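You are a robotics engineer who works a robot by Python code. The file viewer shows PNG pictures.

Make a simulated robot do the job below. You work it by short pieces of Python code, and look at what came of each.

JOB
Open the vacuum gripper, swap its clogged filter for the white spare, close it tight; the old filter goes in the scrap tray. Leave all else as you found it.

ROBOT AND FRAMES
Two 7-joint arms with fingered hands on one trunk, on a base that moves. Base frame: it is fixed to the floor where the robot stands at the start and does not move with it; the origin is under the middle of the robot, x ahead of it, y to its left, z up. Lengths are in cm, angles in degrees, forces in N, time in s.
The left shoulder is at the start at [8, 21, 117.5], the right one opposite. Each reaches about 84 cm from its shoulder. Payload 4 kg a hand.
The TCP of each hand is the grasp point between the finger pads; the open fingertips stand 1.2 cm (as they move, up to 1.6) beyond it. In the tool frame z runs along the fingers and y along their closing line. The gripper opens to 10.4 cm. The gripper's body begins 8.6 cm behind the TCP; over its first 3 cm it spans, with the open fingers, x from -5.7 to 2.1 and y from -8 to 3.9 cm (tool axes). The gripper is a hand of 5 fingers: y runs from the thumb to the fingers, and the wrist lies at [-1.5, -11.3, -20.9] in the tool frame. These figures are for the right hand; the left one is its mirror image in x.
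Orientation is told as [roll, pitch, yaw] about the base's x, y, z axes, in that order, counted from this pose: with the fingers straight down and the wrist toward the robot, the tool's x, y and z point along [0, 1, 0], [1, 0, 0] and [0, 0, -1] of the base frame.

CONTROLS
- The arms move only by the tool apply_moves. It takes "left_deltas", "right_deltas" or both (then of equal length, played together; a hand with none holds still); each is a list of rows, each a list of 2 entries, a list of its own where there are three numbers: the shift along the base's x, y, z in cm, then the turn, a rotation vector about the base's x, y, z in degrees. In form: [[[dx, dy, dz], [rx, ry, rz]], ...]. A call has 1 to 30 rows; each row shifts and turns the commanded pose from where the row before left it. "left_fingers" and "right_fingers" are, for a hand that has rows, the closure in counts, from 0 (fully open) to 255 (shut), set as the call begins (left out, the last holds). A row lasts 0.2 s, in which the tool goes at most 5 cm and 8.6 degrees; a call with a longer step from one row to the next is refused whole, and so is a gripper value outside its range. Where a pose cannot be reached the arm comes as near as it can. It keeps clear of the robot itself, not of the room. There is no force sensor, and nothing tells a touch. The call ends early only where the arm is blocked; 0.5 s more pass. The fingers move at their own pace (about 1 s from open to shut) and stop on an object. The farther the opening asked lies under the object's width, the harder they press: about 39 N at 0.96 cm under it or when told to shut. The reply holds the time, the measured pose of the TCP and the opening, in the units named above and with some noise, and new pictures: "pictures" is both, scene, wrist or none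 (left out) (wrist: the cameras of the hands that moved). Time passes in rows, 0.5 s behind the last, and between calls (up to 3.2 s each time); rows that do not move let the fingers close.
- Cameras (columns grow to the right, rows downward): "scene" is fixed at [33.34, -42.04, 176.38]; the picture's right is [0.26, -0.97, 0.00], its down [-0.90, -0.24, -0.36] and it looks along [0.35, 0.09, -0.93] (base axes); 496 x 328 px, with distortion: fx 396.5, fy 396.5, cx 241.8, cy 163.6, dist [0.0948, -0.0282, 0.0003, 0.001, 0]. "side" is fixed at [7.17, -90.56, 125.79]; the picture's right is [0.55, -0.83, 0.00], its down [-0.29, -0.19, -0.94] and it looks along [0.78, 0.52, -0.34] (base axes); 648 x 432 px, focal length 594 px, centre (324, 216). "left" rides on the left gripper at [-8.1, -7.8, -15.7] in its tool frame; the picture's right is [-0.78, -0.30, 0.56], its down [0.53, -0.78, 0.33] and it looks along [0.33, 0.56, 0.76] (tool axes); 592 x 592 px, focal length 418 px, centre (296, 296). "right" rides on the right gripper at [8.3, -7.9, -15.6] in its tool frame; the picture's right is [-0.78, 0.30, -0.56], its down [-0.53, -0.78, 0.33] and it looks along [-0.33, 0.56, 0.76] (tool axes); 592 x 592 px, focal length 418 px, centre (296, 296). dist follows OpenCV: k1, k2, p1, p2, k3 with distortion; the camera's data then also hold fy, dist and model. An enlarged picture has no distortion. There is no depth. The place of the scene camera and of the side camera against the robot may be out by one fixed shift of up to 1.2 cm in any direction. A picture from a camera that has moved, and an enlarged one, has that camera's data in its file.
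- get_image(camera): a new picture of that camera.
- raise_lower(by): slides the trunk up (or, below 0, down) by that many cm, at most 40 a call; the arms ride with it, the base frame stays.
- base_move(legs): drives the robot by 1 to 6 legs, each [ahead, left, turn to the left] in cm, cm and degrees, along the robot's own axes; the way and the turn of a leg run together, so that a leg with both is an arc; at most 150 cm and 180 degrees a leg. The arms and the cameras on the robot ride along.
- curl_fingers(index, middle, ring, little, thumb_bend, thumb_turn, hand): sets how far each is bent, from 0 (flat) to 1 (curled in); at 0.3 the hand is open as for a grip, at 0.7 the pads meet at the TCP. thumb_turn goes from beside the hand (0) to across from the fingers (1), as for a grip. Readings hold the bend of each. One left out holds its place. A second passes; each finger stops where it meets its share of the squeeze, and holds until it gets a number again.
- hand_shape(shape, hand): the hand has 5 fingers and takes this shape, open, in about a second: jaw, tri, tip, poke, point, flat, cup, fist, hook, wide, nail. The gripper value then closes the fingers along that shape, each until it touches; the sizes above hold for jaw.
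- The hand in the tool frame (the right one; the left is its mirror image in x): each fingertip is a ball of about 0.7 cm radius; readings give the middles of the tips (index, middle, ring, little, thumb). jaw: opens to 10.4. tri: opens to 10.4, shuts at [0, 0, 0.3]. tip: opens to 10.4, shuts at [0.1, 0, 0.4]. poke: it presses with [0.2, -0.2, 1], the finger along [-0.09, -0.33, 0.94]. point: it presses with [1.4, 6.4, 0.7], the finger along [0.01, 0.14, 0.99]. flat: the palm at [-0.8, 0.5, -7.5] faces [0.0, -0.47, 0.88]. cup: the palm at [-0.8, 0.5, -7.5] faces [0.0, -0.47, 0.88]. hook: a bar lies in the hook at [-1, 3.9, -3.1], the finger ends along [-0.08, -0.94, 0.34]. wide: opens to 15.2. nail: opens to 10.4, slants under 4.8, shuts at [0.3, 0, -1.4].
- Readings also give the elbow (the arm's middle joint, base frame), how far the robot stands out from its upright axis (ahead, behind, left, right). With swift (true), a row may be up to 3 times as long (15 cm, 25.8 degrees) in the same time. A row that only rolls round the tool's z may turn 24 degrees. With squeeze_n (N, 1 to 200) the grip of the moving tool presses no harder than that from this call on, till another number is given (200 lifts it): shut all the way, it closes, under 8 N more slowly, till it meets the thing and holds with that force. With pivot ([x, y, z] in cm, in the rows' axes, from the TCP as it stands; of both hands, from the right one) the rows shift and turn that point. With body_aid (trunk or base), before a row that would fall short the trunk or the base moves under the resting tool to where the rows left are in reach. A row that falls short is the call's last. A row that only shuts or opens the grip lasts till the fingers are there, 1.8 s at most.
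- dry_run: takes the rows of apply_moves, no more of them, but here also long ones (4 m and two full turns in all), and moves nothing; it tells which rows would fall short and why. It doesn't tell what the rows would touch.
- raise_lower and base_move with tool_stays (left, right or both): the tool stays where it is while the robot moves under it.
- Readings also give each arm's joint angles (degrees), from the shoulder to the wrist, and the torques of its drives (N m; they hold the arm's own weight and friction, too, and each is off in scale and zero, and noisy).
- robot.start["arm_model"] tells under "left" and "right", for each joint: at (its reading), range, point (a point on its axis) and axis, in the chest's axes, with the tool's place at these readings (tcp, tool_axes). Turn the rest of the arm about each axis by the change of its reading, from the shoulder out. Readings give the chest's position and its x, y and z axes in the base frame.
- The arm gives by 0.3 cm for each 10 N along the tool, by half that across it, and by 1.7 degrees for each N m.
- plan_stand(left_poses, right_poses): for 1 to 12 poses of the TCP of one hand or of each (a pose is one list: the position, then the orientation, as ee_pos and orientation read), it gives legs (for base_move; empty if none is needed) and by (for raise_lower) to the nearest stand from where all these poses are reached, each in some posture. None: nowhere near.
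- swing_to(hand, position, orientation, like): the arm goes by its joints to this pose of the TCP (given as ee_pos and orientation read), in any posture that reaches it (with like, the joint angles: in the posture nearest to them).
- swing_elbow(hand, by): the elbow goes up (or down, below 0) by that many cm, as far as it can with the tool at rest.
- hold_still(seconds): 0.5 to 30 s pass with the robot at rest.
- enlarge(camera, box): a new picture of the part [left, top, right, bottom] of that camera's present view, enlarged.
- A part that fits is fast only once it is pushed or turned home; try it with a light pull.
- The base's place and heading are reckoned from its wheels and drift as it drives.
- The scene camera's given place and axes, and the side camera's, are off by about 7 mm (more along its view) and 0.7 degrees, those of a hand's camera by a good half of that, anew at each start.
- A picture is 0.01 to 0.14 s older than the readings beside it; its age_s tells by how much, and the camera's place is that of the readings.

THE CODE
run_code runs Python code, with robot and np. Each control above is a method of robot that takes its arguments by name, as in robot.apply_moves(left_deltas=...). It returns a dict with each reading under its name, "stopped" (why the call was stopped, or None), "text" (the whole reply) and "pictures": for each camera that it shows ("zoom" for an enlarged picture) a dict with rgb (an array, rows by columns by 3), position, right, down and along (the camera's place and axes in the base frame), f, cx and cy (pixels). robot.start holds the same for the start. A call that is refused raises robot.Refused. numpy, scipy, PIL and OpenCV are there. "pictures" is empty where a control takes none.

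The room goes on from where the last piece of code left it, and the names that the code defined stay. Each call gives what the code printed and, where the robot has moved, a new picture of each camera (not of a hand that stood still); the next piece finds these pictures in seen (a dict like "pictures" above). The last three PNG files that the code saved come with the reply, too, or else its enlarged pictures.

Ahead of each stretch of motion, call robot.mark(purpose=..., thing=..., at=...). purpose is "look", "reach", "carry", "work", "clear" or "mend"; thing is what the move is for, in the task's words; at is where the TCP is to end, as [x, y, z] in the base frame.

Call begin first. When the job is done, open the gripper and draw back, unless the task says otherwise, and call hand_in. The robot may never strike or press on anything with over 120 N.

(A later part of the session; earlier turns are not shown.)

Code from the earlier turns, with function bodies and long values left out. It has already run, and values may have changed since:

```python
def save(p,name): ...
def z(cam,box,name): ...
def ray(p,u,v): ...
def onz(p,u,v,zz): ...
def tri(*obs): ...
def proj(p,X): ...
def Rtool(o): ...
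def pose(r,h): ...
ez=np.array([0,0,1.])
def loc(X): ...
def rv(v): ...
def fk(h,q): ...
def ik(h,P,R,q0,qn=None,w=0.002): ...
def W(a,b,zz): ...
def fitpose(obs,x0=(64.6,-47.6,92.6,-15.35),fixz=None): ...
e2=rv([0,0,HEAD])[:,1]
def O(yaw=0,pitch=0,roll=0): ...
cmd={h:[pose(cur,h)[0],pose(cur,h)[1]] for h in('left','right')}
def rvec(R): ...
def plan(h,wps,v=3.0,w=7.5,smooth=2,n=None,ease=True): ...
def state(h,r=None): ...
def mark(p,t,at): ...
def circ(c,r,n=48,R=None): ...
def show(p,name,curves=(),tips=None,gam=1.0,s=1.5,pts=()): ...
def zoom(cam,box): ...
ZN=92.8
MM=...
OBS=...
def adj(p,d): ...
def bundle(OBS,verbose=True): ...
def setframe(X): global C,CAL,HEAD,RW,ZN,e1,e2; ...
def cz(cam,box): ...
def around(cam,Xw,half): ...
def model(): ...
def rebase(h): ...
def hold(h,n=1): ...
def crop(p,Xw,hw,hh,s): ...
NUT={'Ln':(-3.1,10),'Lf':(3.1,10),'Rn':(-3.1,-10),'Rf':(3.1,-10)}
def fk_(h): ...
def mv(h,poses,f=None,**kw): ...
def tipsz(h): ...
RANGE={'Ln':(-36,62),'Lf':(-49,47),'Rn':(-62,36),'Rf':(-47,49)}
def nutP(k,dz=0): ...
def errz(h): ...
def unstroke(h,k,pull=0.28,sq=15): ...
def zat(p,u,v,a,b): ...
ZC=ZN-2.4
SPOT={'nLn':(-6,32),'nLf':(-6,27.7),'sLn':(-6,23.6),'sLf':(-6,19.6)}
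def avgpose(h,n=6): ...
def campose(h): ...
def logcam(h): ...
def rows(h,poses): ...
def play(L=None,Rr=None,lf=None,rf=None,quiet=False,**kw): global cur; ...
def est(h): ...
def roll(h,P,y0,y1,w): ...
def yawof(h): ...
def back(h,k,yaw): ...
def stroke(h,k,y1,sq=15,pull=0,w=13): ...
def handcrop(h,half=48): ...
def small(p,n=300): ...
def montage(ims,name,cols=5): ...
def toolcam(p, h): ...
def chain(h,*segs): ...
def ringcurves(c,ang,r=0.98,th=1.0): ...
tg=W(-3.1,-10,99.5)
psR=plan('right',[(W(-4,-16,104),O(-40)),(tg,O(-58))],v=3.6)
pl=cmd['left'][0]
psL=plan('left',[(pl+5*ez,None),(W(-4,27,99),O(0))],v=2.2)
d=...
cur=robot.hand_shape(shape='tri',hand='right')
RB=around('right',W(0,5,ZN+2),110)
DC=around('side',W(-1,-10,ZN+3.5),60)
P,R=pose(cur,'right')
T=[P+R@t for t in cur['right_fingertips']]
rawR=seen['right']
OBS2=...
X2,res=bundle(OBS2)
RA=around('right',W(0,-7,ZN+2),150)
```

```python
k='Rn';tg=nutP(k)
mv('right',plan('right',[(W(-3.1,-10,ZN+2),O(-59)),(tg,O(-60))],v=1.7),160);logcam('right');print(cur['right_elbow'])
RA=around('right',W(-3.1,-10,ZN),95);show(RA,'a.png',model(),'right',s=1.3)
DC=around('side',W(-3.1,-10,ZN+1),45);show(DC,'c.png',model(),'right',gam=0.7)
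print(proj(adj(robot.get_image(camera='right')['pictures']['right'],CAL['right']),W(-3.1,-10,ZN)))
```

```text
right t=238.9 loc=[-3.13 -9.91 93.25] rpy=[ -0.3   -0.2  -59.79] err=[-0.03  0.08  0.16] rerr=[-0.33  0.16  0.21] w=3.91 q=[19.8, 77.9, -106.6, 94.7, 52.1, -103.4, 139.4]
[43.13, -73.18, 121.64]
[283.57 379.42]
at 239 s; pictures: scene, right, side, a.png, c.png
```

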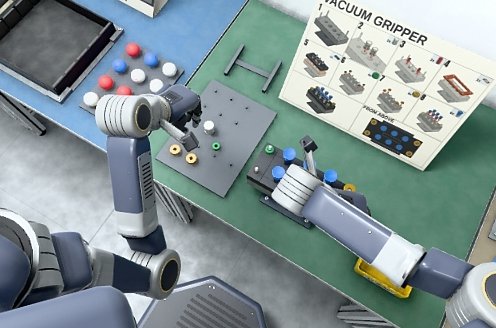

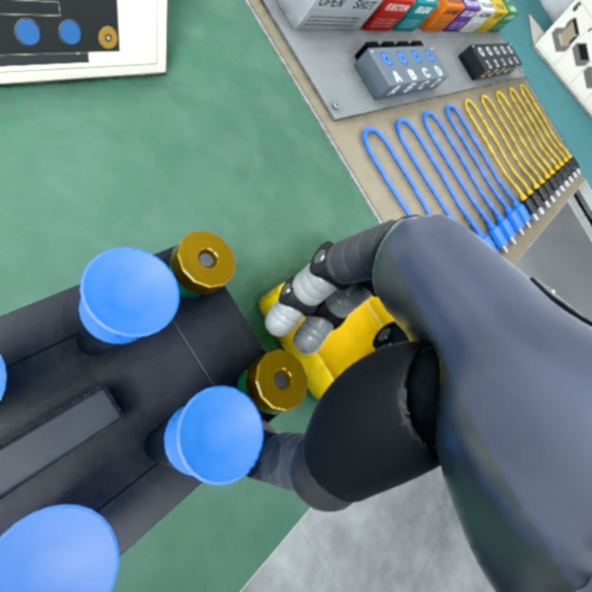

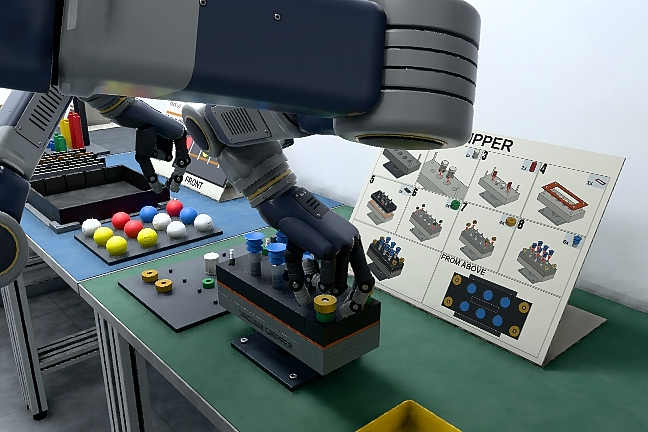

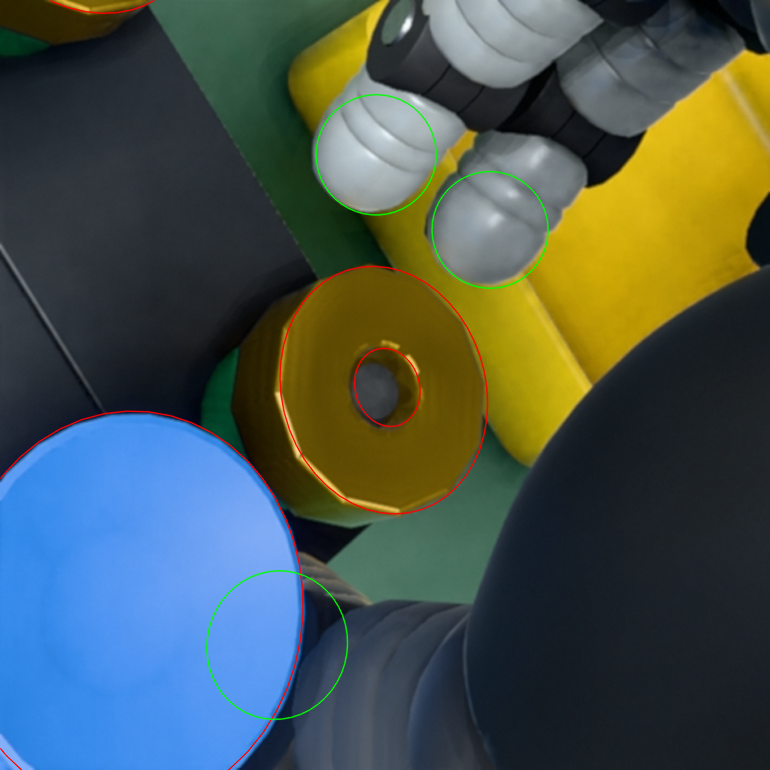

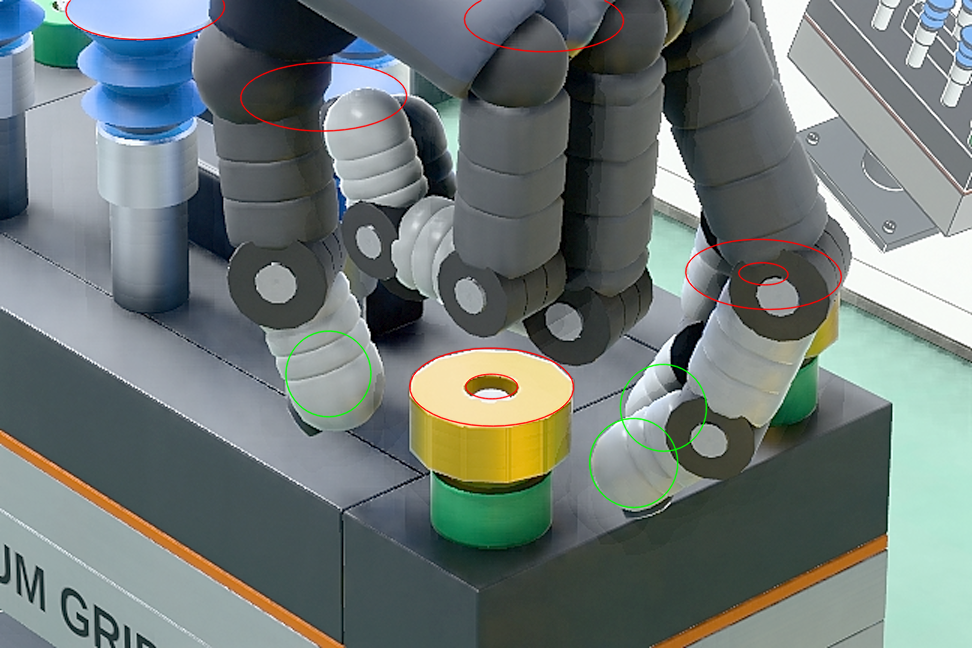

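```python
def handcrop(h,half=48):
    u,v=(308,373) if h=='left' else (280,381)
    return zoom(h,[u-half,v-half,u+half,v+half])
def sidecrop(k,s=1.7,dz=-0.7): 
    Xw=W(*NUT[k],ZN+dz);return crop(around('side',Xw,36),Xw,88.3,88.3,s)[:300,:300]
mark('work','near right nut: unscrew',nutP('Rn'))
k='Rn';a,b=RANGE[k];m1=[];m2=[sidecrop(k)]
stroke('right',k,b,sq=20);m1.append(small(handcrop('right')));print(cur['right_joint angles'],cur['right_elbow'])
for i in range(3):
    back('right',k,a);m2.append(sidecrop(k));print(cur['right_joint angles'],cur['right_elbow'])
    stroke('right',k,b);m1.append(small(handcrop('right')))
montage(m1+m2,'a.png',4)
```

```text
Rn 96 t 242.2 err [-0.16  0.05  0.08] w 1.78 [ 0.92  1.46  0.43 -0.9   1.55  0.41  0.13 -1.85  0.31]
[41.0, 101.4, -131.7, 107.6, 37.9, -20.4, 71.8] [34.74, -80.07, 134.75]
[19.6, 76.6, -105.0, 93.7, 52.0, -105.0, 140.4] [42.85, -72.8, 120.66]
Rn 194 t 248.0 err [-0.17  0.11  0.13] w 1.82 [ 0.82  1.46  0.44 -0.94  1.62  0.38  0.22 -1.73  0.27]
[20.0, 75.5, -104.4, 93.8, 50.5, -105.8, 139.4] [42.61, -73.1, 120.41]
Rn 292 t 254.0 err [0.01 0.1  0.12] w 1.79 [ 0.89  1.49  0.4  -0.85  1.6   0.34  0.1  -1.77  0.25]
[20.3, 74.2, -103.2, 93.7, 49.2, -106.8, 138.6] [42.16, -73.34, 119.5]
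Rn 390 t 260.2 err [-0.07 -0.01  0.06] w 1.82 [ 0.91  1.57  0.4  -0.76  1.51  0.43  0.11 -1.79  0.28]
at 260 s; pictures: scene, right, side, a.png
```

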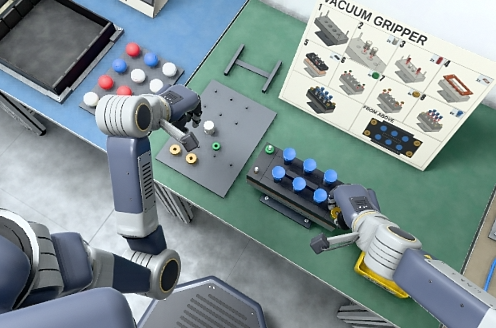

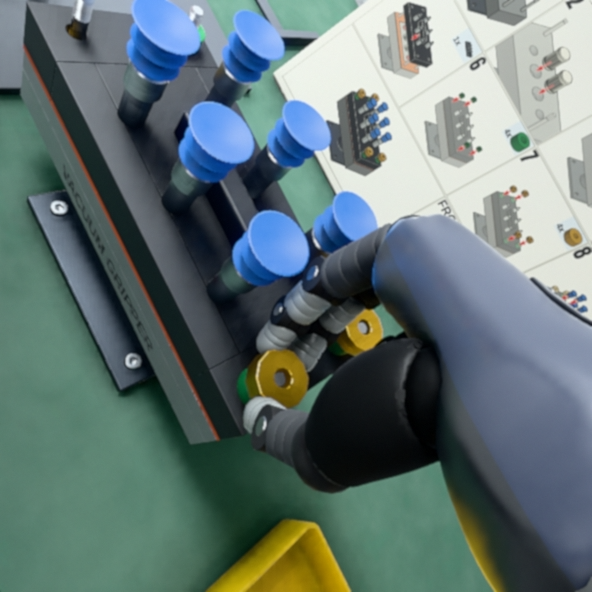

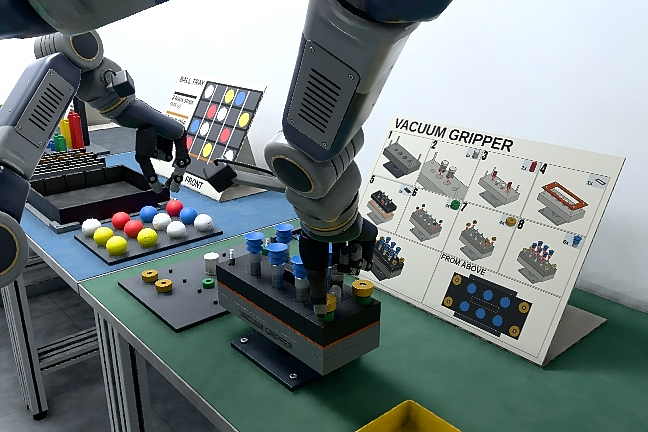

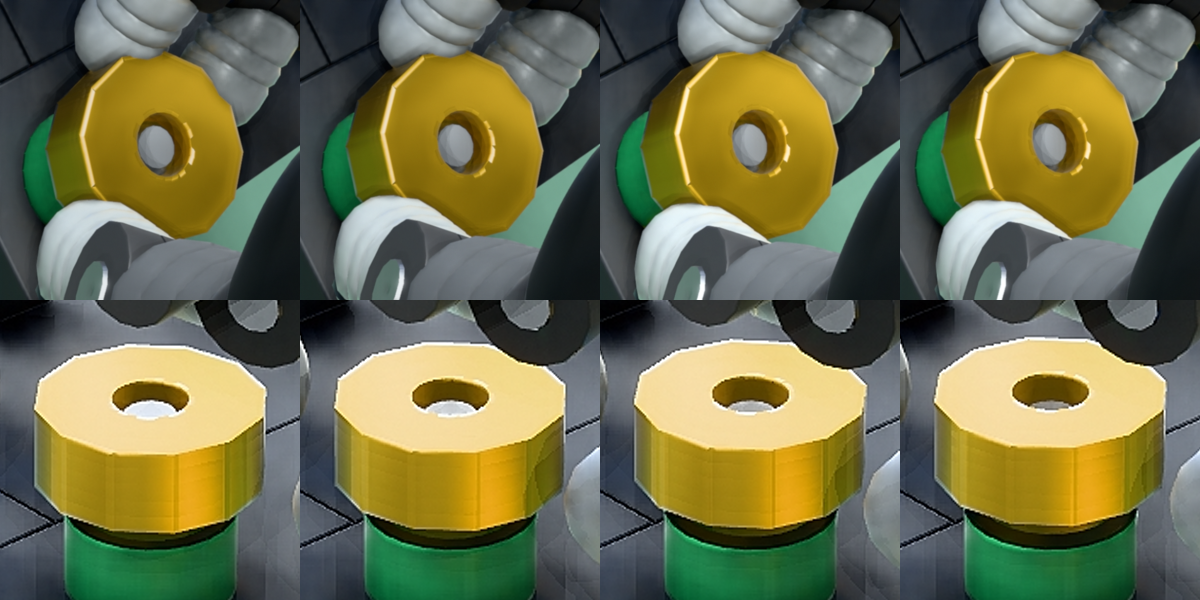

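```python
m1=[];m2=[]
for i in range(10):
    back('right',k,a);m2.append(sidecrop(k))
    stroke('right',k,b,pull=0.4 if i==9 else 0);m1.append(small(handcrop('right')))
print(cur['right_joint angles'],cur['right_elbow'])
montage(m1[-5:]+m2[-4:]+[sidecrop(k)],'a.png')
```

```text
Rn 488 t 265.8 err [-0.08  0.04  0.01] w 1.66 [ 0.9   1.41  0.4  -0.93  1.58  0.4   0.1  -1.72  0.32]
Rn 586 t 272.0 err [-0.14  0.12  0.2 ] w 1.74 [ 0.95  1.29  0.46 -0.96  1.58  0.43 -0.01 -1.75  0.31]
Rn 684 t 278.5 err [ 0.14 -0.01  0.1 ] w 1.82 [ 0.86  1.63  0.44 -0.93  1.51  0.37  0.04 -1.68  0.26]
Rn 782 t 284.6 err [ 0.07 -0.01 -0.09] w 1.9 [ 0.76  1.61  0.33 -0.97  1.41  0.27  0.18 -1.81  0.31]
Rn 880 t 290.5 err [ 0.02 -0.09 -0.03] w 1.73 [ 0.91  1.63  0.45 -0.9   1.36  0.32  0.07 -1.84  0.31]
Rn 978 t 296.7 err [-0.01 -0.02  0.11] w 1.8 [ 0.84  1.58  0.38 -0.88  1.39  0.38  0.05 -1.8   0.29]
Rn 1076 t 302.9 err [0.08 0.03 0.19] w 1.89 [ 0.82  1.49  0.34 -0.75  1.36  0.29  0.03 -1.89  0.24]
Rn 1174 t 309.2 err [0.15 0.04 0.14] w 1.64 [ 0.9   1.61  0.44 -0.83  1.43  0.5   0.09 -1.86  0.29]
Rn 1272 t 315.4 err [-0.13 -0.01  0.13] w 1.8 [ 0.9   1.5   0.35 -0.8   1.54  0.31  0.03 -1.73  0.34]
Rn 1370 t 321.3 err [-0.04  0.06 -0.09] w 1.68 [ 0.8   1.45  0.41 -0.88  1.63  0.4   0.05 -1.69  0.28]
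[42.4, 101.5, -129.7, 108.4, 41.3, -21.5, 67.7] [34.17, -80.33, 134.98]
at 321 s; pictures: scene, right, side, a.png
```

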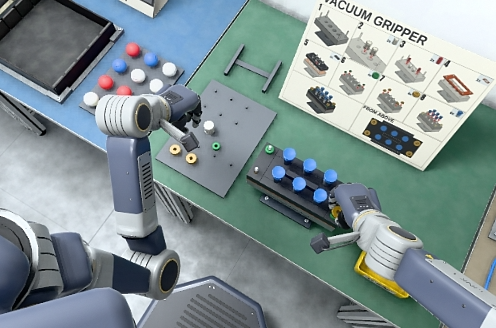

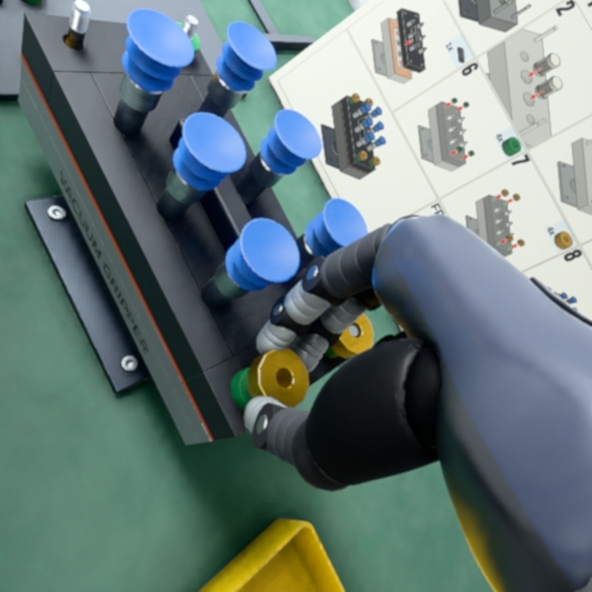

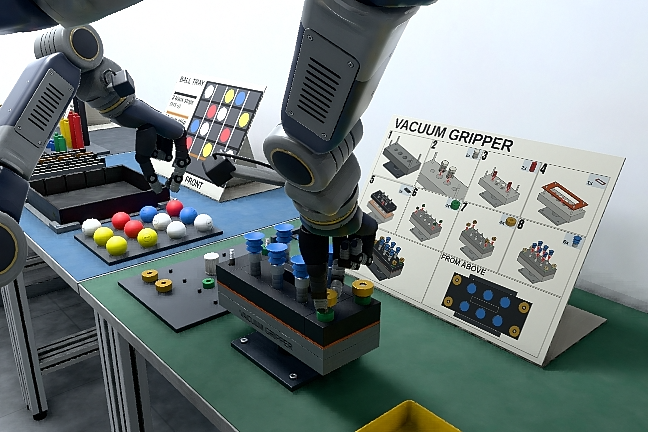

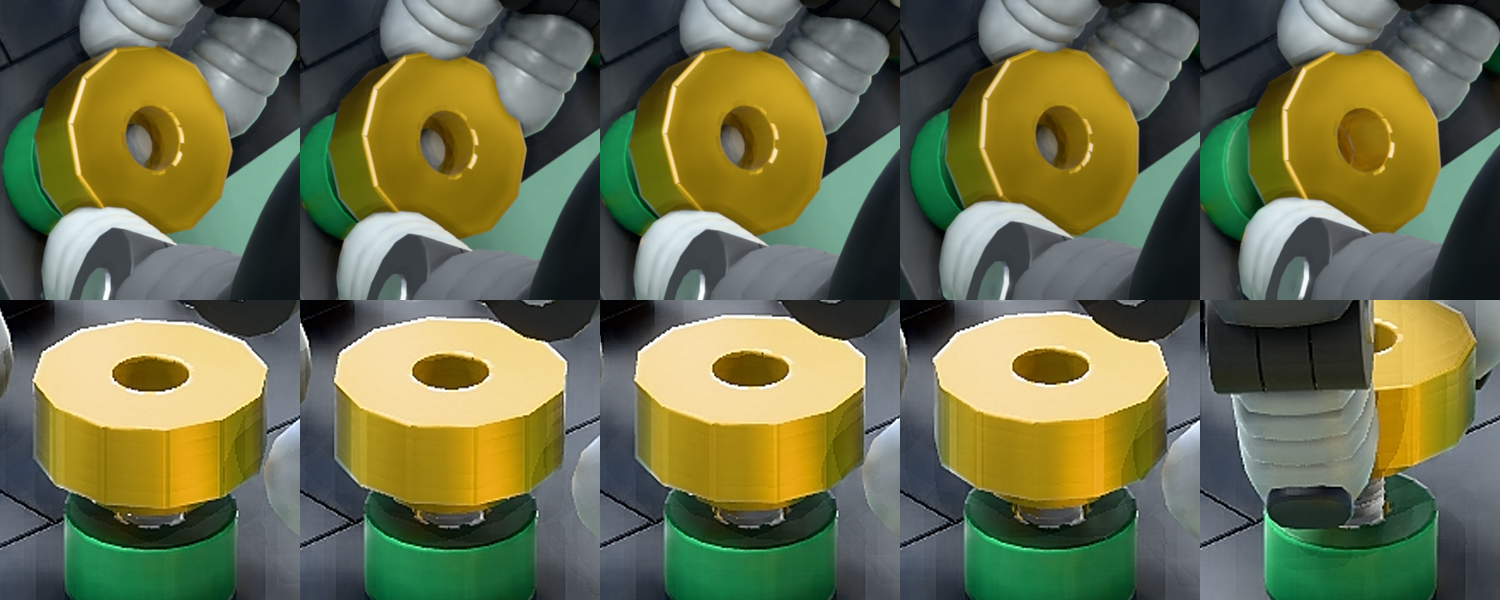

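```python
ZT=79.97
SPOT.update({'nRn':(8.5,-26),'nRf':(8.5,-21)})
p0=cmd['right'][0].copy();tg=W(*SPOT['nRn'],ZT+1.3)
mark('carry','near right nut to the table',tg)
mv('right',chain('right',([(p0+1.2*ez,None)],dict(v=0.6,ease=False)),([(p0+2.3*ez-1.0*e2,None),(W(2,-20,96),O(28)),(W(*SPOT['nRn'],87),O(20)),(tg+0.8*ez,None)],dict(v=3.2)),([(tg,None)],dict(v=0.4,ease=False))))
m=[small(handcrop('right'))]
mark('clear','near right nut',tg+4*ez)
mv('right',hold('right'),168);m.append(small(handcrop('right')))
tg=nutP('Rf')
mark('reach','far right nut of the vacuum gripper',tg)
p0=cmd['right'][0]
mv('right',plan('right',[(p0+5*ez,None),(W(6,-20,95),O(-10)),(W(3.1,-11.5,97.7),O(-42)),(W(3.1,-10,95.6),O(-45))],v=3.5),160);logcam('right')
montage(m,'a.png')
RA=around('right',W(3.1,-10,ZN),95);show(RA,'b.png',model(),'right',s=1)
DC=around('side',W(3.1,-10,ZN+1),45);show(DC,'c.png',model(),'right',gam=0.7)
```

```text
right t=327.1 loc=[  8.49 -25.98  81.39] rpy=[ 0.1  -0.1  19.91] err=[-0.01  0.02  0.12] rerr=[ 0.12 -0.06 -0.09] w=1.69 q=[51.2, 34.6, -56.6, 66.2, 43.9, -53.0, -26.2]
right t=328.6 loc=[  8.5  -25.95  81.35] rpy=[ 0.1  -0.1  19.91] err=[-0.    0.05  0.08] rerr=[ 0.12 -0.06 -0.09] w=3.38 q=[51.1, 34.7, -56.5, 66.1, 43.9, -52.9, -26.1]
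right t=331.5 loc=[ 3.1  -9.84 95.78] rpy=[ -0.3   -0.3  -45.09] err=[-0.    0.16  0.18] rerr=[-0.42  0.01 -0.09] w=3.62 q=[11.8, 39.1, -51.5, 89.9, -7.5, -109.5, 77.1]
at 331 s; pictures: scene, right, side, a.png, b.png, c.png
```

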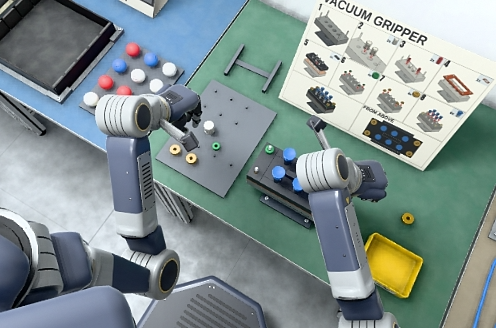

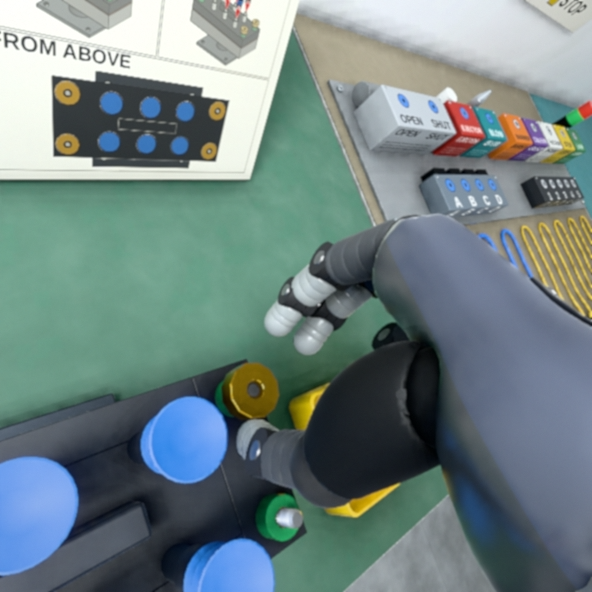

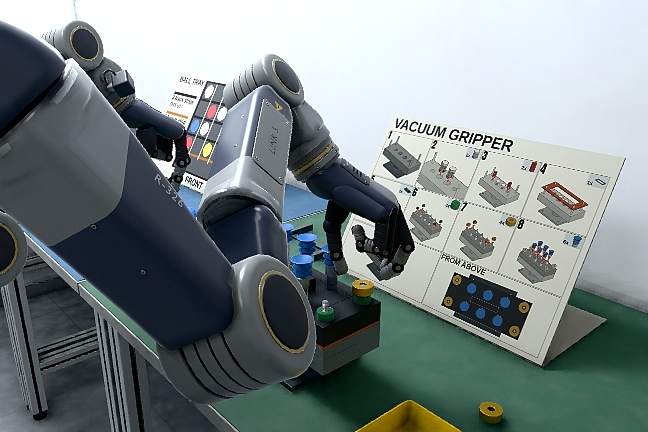

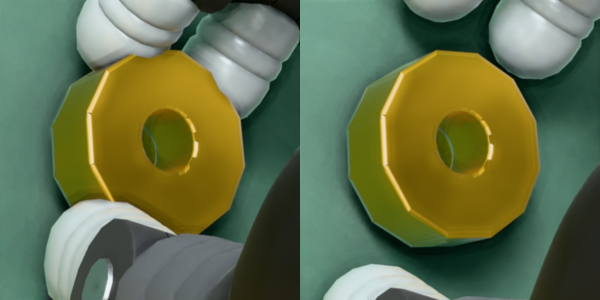

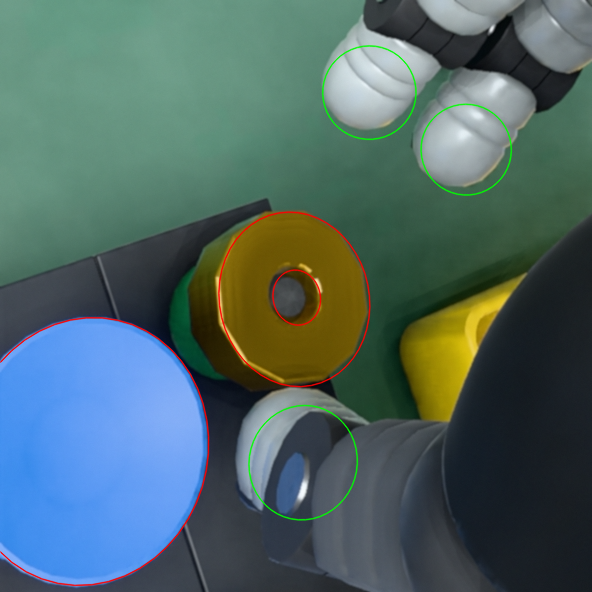

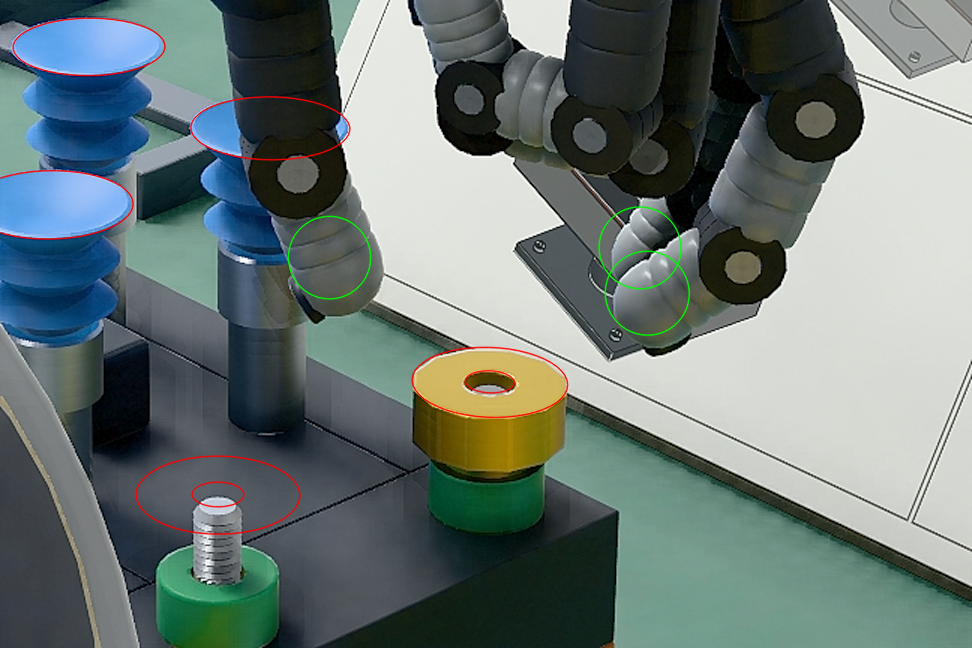

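```python
print(loc(cur['right_elbow']))
k='Rf';a,b=RANGE[k]
mv('right',plan('right',[(nutP(k),O(-46))],v=1.3));logcam('right')
mark('work','far right nut: unscrew',nutP(k))
m1=[small(handcrop('right'))];m2=[sidecrop(k)]
stroke('right',k,b,sq=20);m1.append(small(handcrop('right')));print(cur['right_joint angles'],loc(cur['right_elbow']))
for i in range(3):
    back('right',k,a);m2.append(sidecrop(k));print(cur['right_joint angles'],loc(cur['right_elbow']))
    stroke('right',k,b);m1.append(small(handcrop('right')))
montage(m1+m2,'a.png',5)
```

```text
[-23.56 -23.17 103.47]
right t=332.5 loc=[ 3.13 -9.88 93.13] rpy=[  0.1   -0.2  -45.99] err=[0.03 0.12 0.04] rerr=[-0.07 -0.21  0.01] w=3.62 q=[12.8, 36.8, -53.5, 87.9, -8.4, -106.1, 79.9]
Rf 95 t 336.0 err [-0.22  0.06  0.12] w 1.65 [ 0.92  1.47  0.4  -0.94  1.64  0.26  0.05 -1.7   0.34]
[44.1, 40.5, -63.0, 89.4, 52.2, -72.6, -24.3] [-28.46 -32.57 104.14]
[12.2, 37.2, -52.8, 87.6, -8.4, -107.1, 80.5] [-24.68 -23.18 102.73]
Rf 191 t 342.1 err [-0.    0.24  0.14] w 1.75 [ 0.79  1.42  0.38 -0.93  1.43  0.46 -0.02 -1.82  0.28]
[12.4, 37.2, -53.2, 87.6, -8.2, -106.9, 80.7] [-24.62 -23.22 102.88]
Rf 287 t 347.9 err [-0.1   0.07  0.1 ] w 1.74 [ 0.87  1.38  0.37 -0.8   1.66  0.28  0.13 -1.7   0.4 ]
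[12.5, 37.3, -53.5, 87.6, -8.2, -106.9, 80.8] [-24.76 -23.15 103.03]
Rf 383 t 354.1 err [-0.08  0.15  0.08] w 1.71 [ 0.8   1.52  0.36 -0.81  1.6   0.4   0.12 -1.73  0.29]
at 354 s; pictures: scene, right, side, a.png
```

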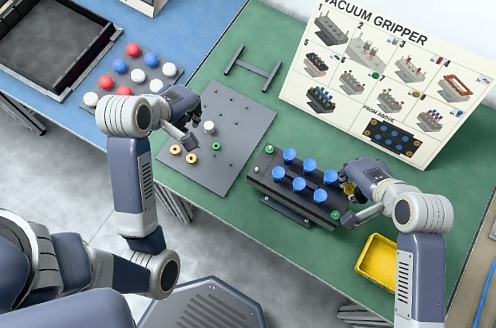

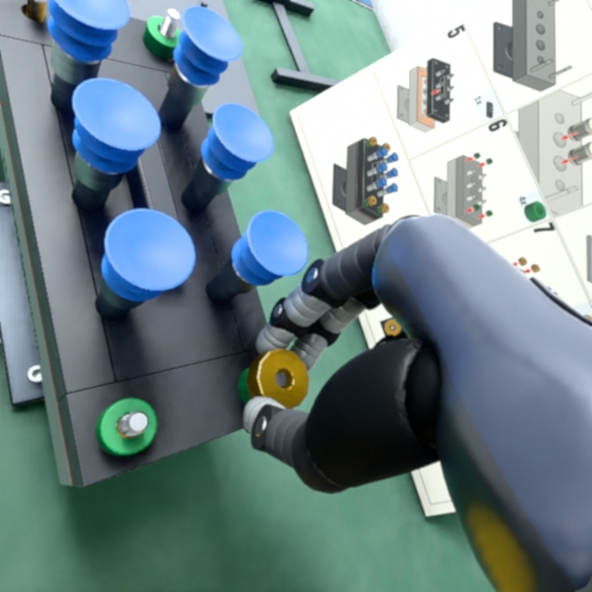

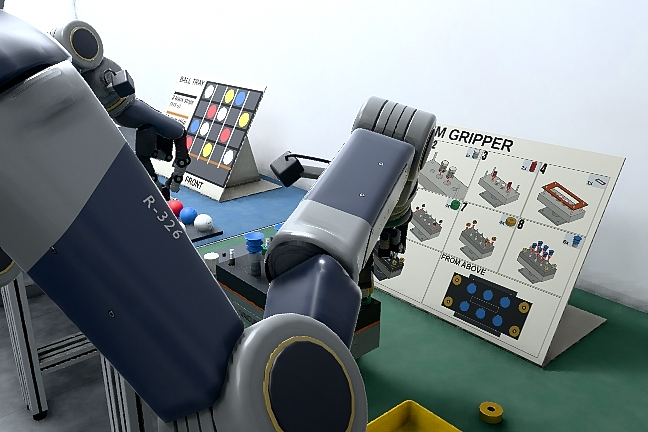

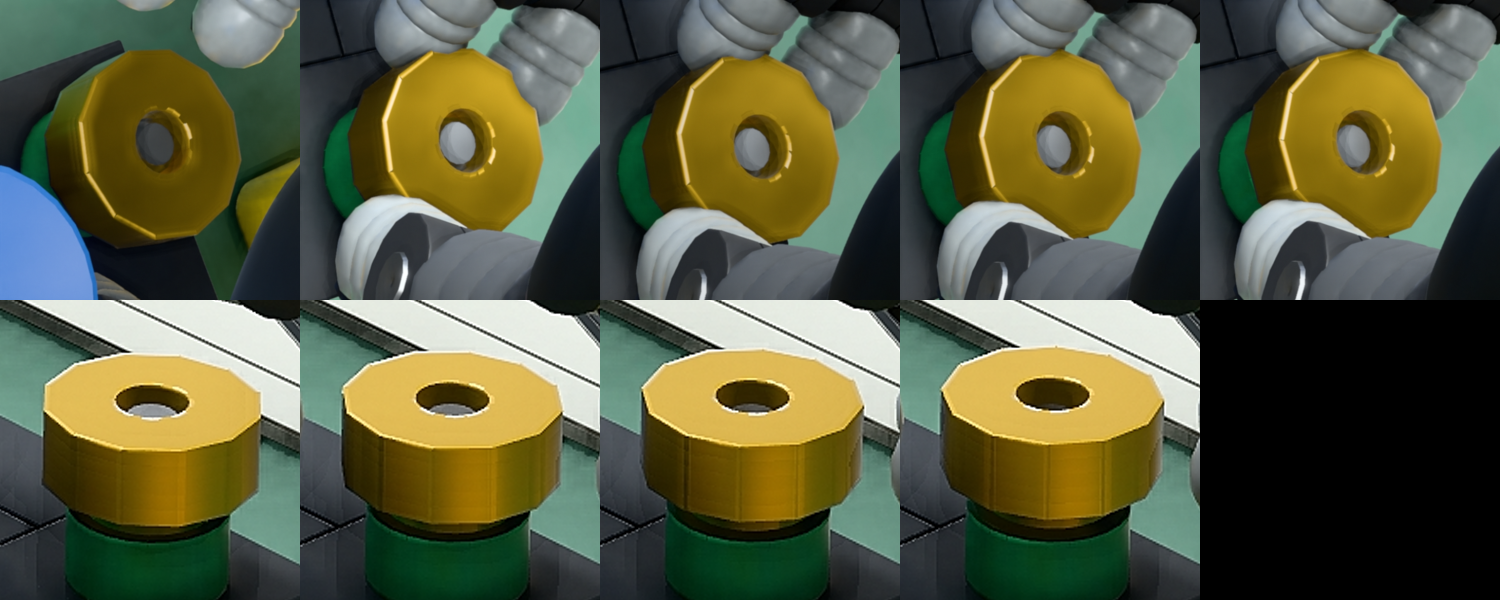

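```python
m1=[];m2=[]
for i in range(10):
    back('right',k,a);m2.append(sidecrop(k))
    stroke('right',k,b,pull=0.4 if i==9 else 0);m1.append(small(handcrop('right')))
print(cur['right_joint angles'],cur['right_elbow'])
montage(m1[-5:]+m2[-5:],'a.png')
```

```text
Rf 479 t 360.3 err [-0.05  0.08  0.08] w 1.67 [ 0.94  1.31  0.39 -0.79  1.56  0.4   0.19 -1.8   0.33]
Rf 575 t 366.2 err [-0.18 -0.03  0.12] w 1.9 [ 0.86  1.41  0.36 -0.86  1.58  0.38  0.07 -1.72  0.28]
Rf 671 t 372.6 err [-0.04  0.11  0.12] w 1.87 [ 0.94  1.54  0.3  -0.91  1.62  0.35  0.12 -1.76  0.31]
Rf 767 t 378.6 err [-0.11  0.03  0.  ] w 2.01 [ 0.81  1.48  0.27 -0.91  1.57  0.41  0.04 -1.67  0.27]
Rf 863 t 385.2 err [-0.11  0.06  0.11] w 1.97 [ 0.9   1.52  0.3  -0.89  1.62  0.27  0.04 -1.65  0.3 ]
Rf 959 t 392.3 err [0.02 0.01 0.01] w 1.86 [ 0.93  1.47  0.42 -0.97  1.48  0.28  0.01 -1.94  0.25]
Rf 1055 t 398.6 err [-0.03  0.06  0.06] w 1.72 [ 0.87  1.39  0.4  -0.92  1.43  0.44  0.03 -1.92  0.3 ]
Rf 1151 t 404.4 err [-0.06  0.28  0.13] w 1.78 [ 0.91  1.37  0.44 -0.96  1.62  0.44  0.03 -1.82  0.27]
Rf 1247 t 410.5 err [-0.06 -0.06  0.15] w 1.76 [ 0.88  1.56  0.43 -0.83  1.61  0.38  0.17 -1.69  0.27]
Rf 1343 t 416.7 err [0.03 0.04 0.01] w 1.92 [ 0.95  1.55  0.46 -0.84  1.58  0.4  -0.03 -1.65  0.21]
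[46.6, 45.5, -69.0, 90.2, 56.2, -69.9, -20.7] [27.98, -74.17, 105.97]
at 417 s; pictures: scene, right, side, a.png
```

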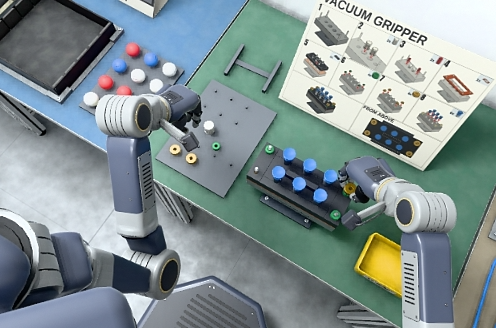

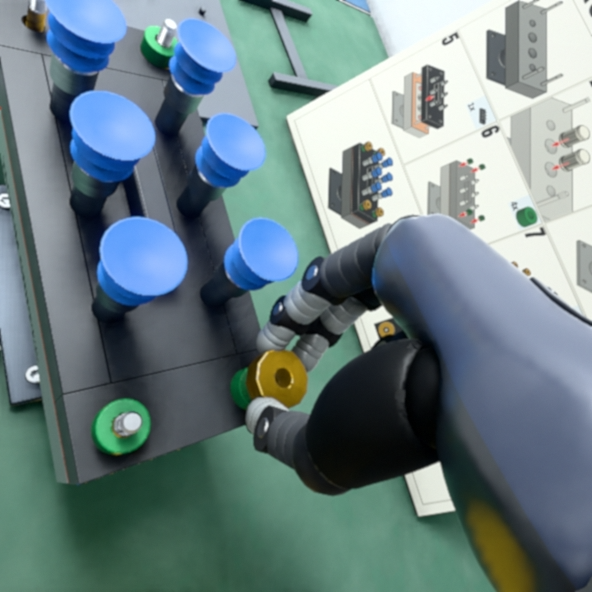

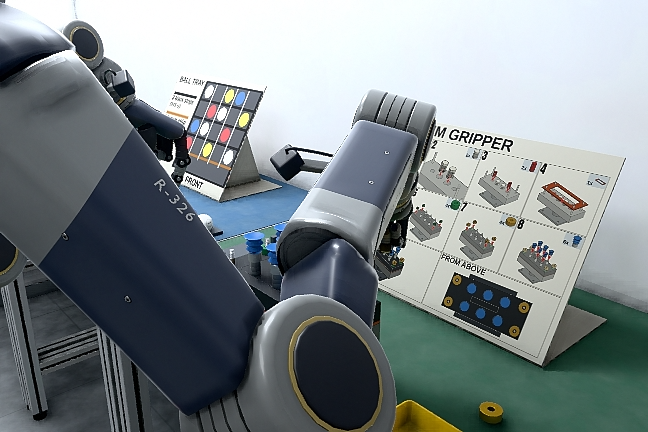

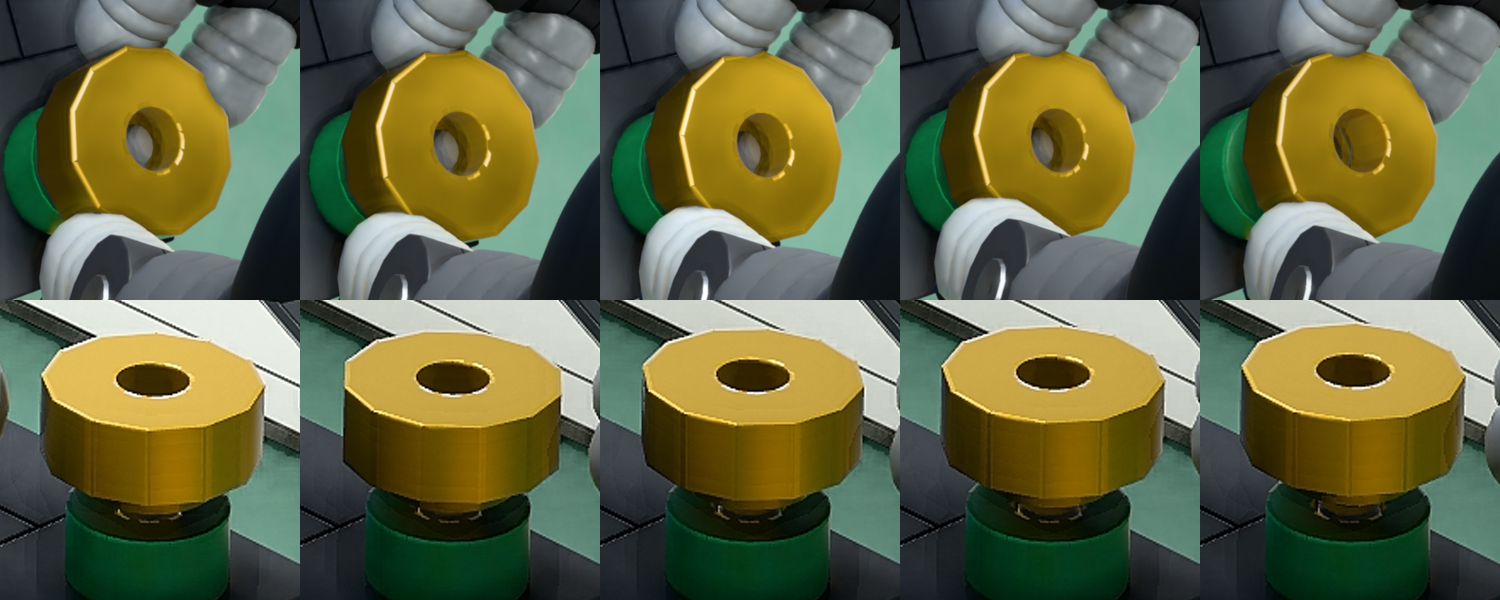

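```python
p0=cmd['right'][0].copy();tg=W(*SPOT['nRf'],ZT+1.27)
mark('carry','far right nut to the table',tg)
mv('right',chain('right',([(p0+1.2*ez,None)],dict(v=0.6,ease=False)),([(p0+2.3*ez-1.0*e2,None),(W(7,-18.5,95),O(35)),(W(*SPOT['nRf'],87),O(20)),(tg+0.8*ez,None)],dict(v=3.0)),([(tg,None)],dict(v=0.4,ease=False))))
m=[small(handcrop('right'))]
mark('clear','far right nut',W(5,-20,97))
mv('right',hold('right'),168);m.append(small(handcrop('right')))
p0=cmd['right'][0]
mv('right',plan('right',[(p0+5*ez,None),(W(4,-20,98),O(5,0,10))],v=3.2));logcam('right')
montage(m,'a.png')
SA=cz('scene',[240,135,365,218]);show(SA,'b.png',[circ(W(a_,b_,ZC+1),0.98) for a_,b_ in NUT.values()]+model()[8:],s=2.2)
```

```text
right t=420.1 loc=[  8.45 -20.87  81.25] rpy=[-0.2  -0.1  20.11] err=[-0.06  0.13  0.01] rerr=[-0.16 -0.16  0.11] w=1.92 q=[50.1, 36.5, -67.3, 69.3, 40.9, -49.5, -12.8]
right t=421.6 loc=[  8.41 -20.88  81.22] rpy=[-0.1   0.   20.11] err=[-0.1   0.12 -0.02] rerr=[-0.1  -0.03  0.11] w=3.64 q=[50.1, 36.5, -67.3, 69.3, 40.8, -49.6, -12.8]
right t=423.7 loc=[  3.66 -19.96  98.04] rpy=[10.1   0.1   4.91] err=[-0.33  0.04  0.04] rerr=[ 0.09  0.1  -0.09] w=3.64 q=[56.5, 40.0, -59.8, 99.6, 39.4, -78.2, 15.0]
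at 424 s; pictures: scene, right, side, a.png, b.png
```

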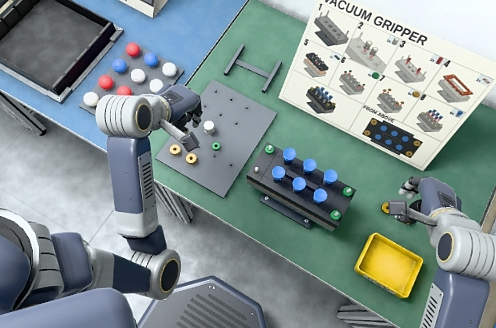

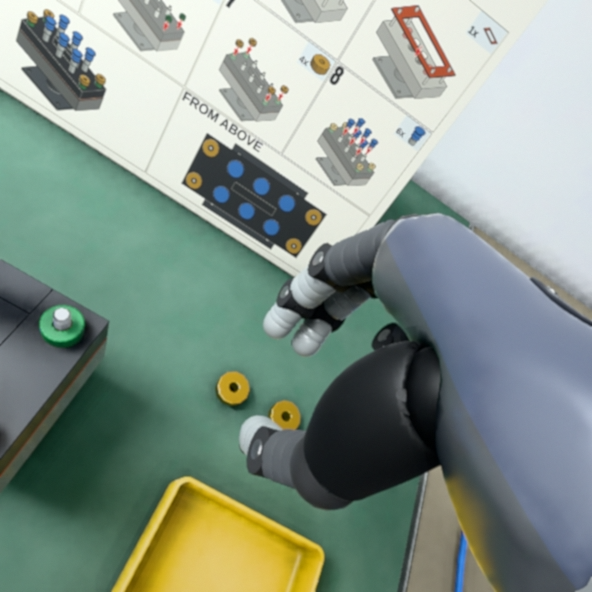

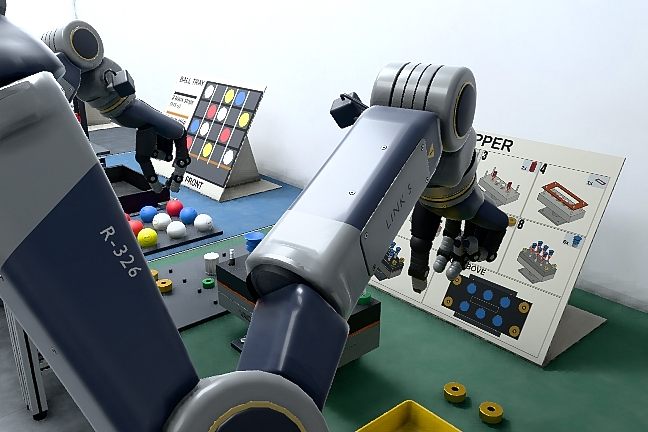

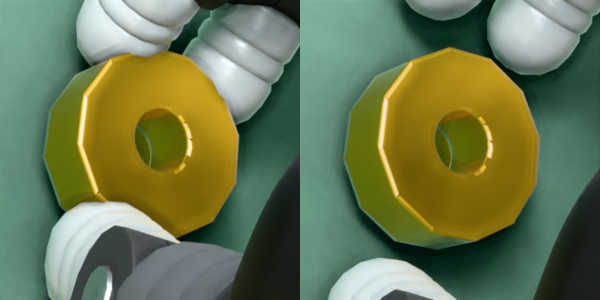

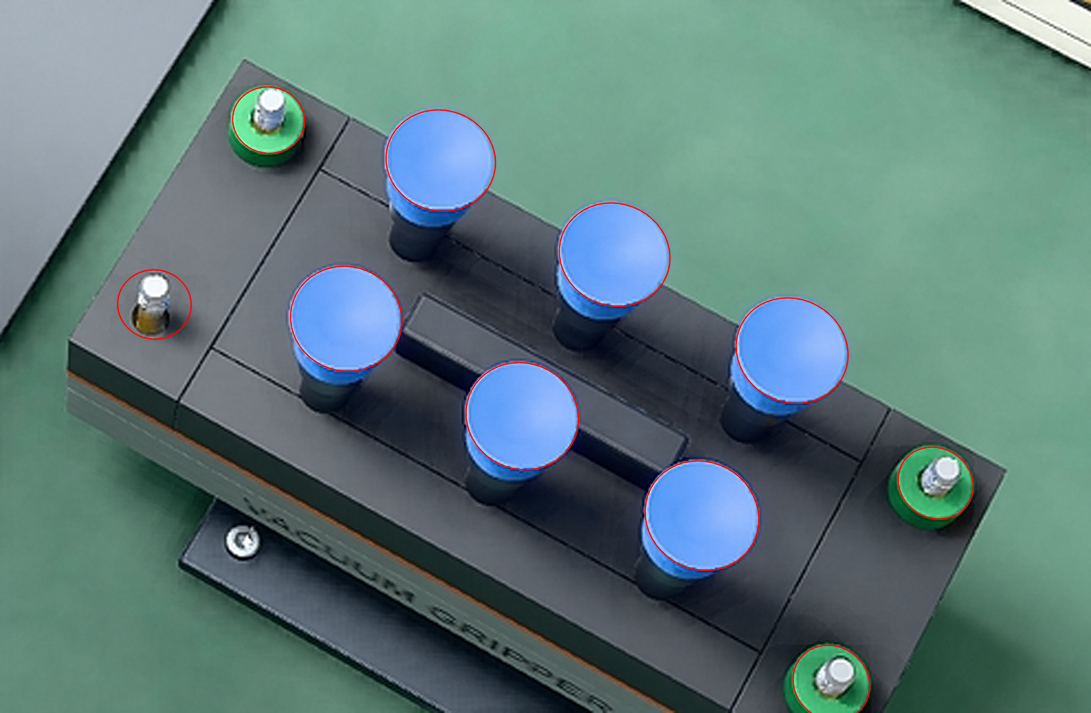

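```python
DG=7.8;ZG=ZC-0.8;TH=16
mark('reach','cover of the vacuum gripper',W(0,-DG,ZG))
for h in('right','left'):
    cur=robot.curl_fingers(index=.26,middle=.26,ring=.26,little=.26,thumb_bend=.26,hand=h);print(cur[h+'_fingertips'],cur[h+'_bend'],cur[h+'_grip_width'])
SG={'left':1,'right':-1}
def cov(h,a,dz,b=0,out=0): return (W(a,SG[h]*(DG+out)+b,ZG+dz),O(0,0,-SG[h]*TH))
ps={h:plan(h,[cov(h,0,8.5,out=3),cov(h,0,3.6,out=0.6)],v=2.6,n=11) for h in SG}
test={h:ps[h]+[cov(h,0,0),cov(h,0,6),cov(h,13.5,6),cov(h,13.5,-8.1)] for h in SG}
d=robot.dry_run(left_deltas=rows('left',test['left']),right_deltas=rows('right',test['right']));print(d['text'])
```

```text
[[0.61, 5.36, 0.35], [-1.1, 5.83, 0.57], [-2.64, -0.37, -3.8], [-3.86, -0.55, -4.7], [-0.63, -6.04, -0.05]] [0.35, 0.3, 0.85, 0.87, 0.35, 1.0] 9.97
[[-0.94, 1.08, 0.63], [1.06, 1.7, 0.61], [2.52, -0.52, -6.02], [3.68, -0.62, -6.58], [0.22, -2.9, 0.47]] [0.6, 0.61, 0.98, 0.99, 0.61, 1.0] 2.69
every row is in reach
left fingertips at the last pose, as now bent (base frame): [[80.1, -45.8, 81.6], [81.2, -44.1, 81.0], [79.9, -40.3, 87.0], [80.2, -39.0, 87.2], [76.5, -43.5, 81.3]]
right fingertips at the last pose, as now bent (base frame): [[81.2, -60.3, 82.0], [81.2, -62.1, 81.4], [75.7, -62.8, 83.1], [74.8, -64.1, 84.0], [69.0, -58.3, 81.9]]
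at 426 s; pictures: scene, right, left, side
```

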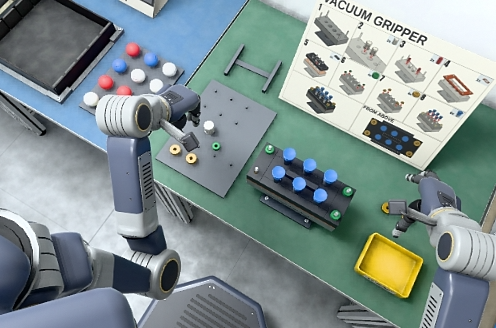

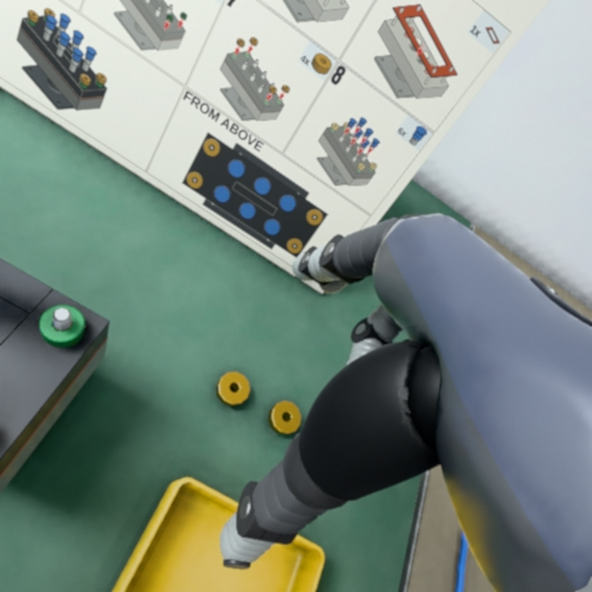

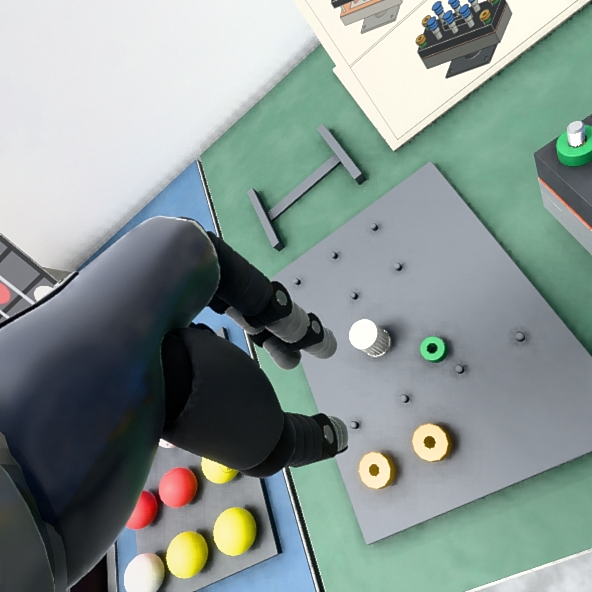

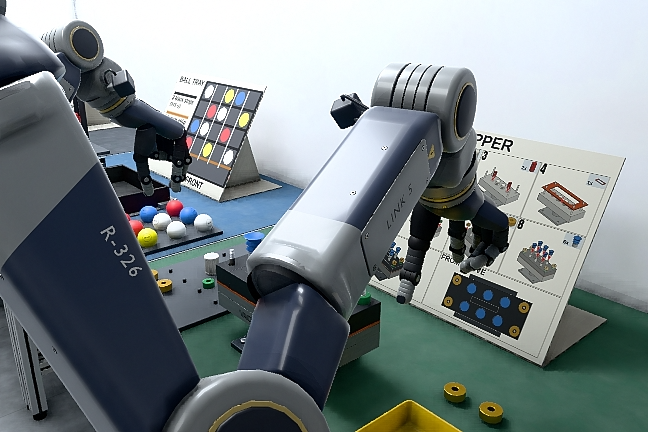

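```python
ps={h:plan(h,[cov(h,0,8.3,out=2.0)],n=9) for h in SG}
play(L=ps['left'],Rr=ps['right'],squeeze_n=22)
for h in SG: print(cur[h+'_fingertips'],cur[h+'_bend'],cur[h+'_grip_width'],loc(cur[h+'_elbow']));logcam(h)
```

```text
left t=428.6 loc=[-0.11  9.93 98.39] rpy=[-16.1   -0.1   -0.19] err=[-0.11  0.14  0.05] rerr=[-0.11 -0.1  -0.19] w=10.29 q=[-53.4, 26.7, 50.3, 108.2, -6.4, -87.3, 2.0]
right t=428.6 loc=[-0.02 -9.7  98.33] rpy=[16.1   0.   -0.09] err=[-0.02  0.1  -0.01] rerr=[ 0.1   0.   -0.09] w=11.0 q=[48.9, 31.4, -64.3, 110.8, 26.2, -81.5, 34.8]
[[-0.59, 5.45, 0.39], [1.08, 6.61, 0.33], [2.76, 2.31, -1.88], [3.89, 1.51, -2.97], [0.71, -6.2, 0.05]] [0.32, 0.26, 0.69, 0.73, 0.26, 0.96] 10.29 [-35.32  12.82  99.96]
[[0.69, 6.14, 0.11], [-1.16, 6.57, 0.34], [-2.66, 4.95, -0.24], [-3.89, 3.26, -1.71], [-0.66, -6.22, 0.07]] [0.27, 0.26, 0.39, 0.54, 0.35, 0.99] 11.0 [-32.49 -30.7  101.27]
at 429 s; pictures: scene, right, left, side
```

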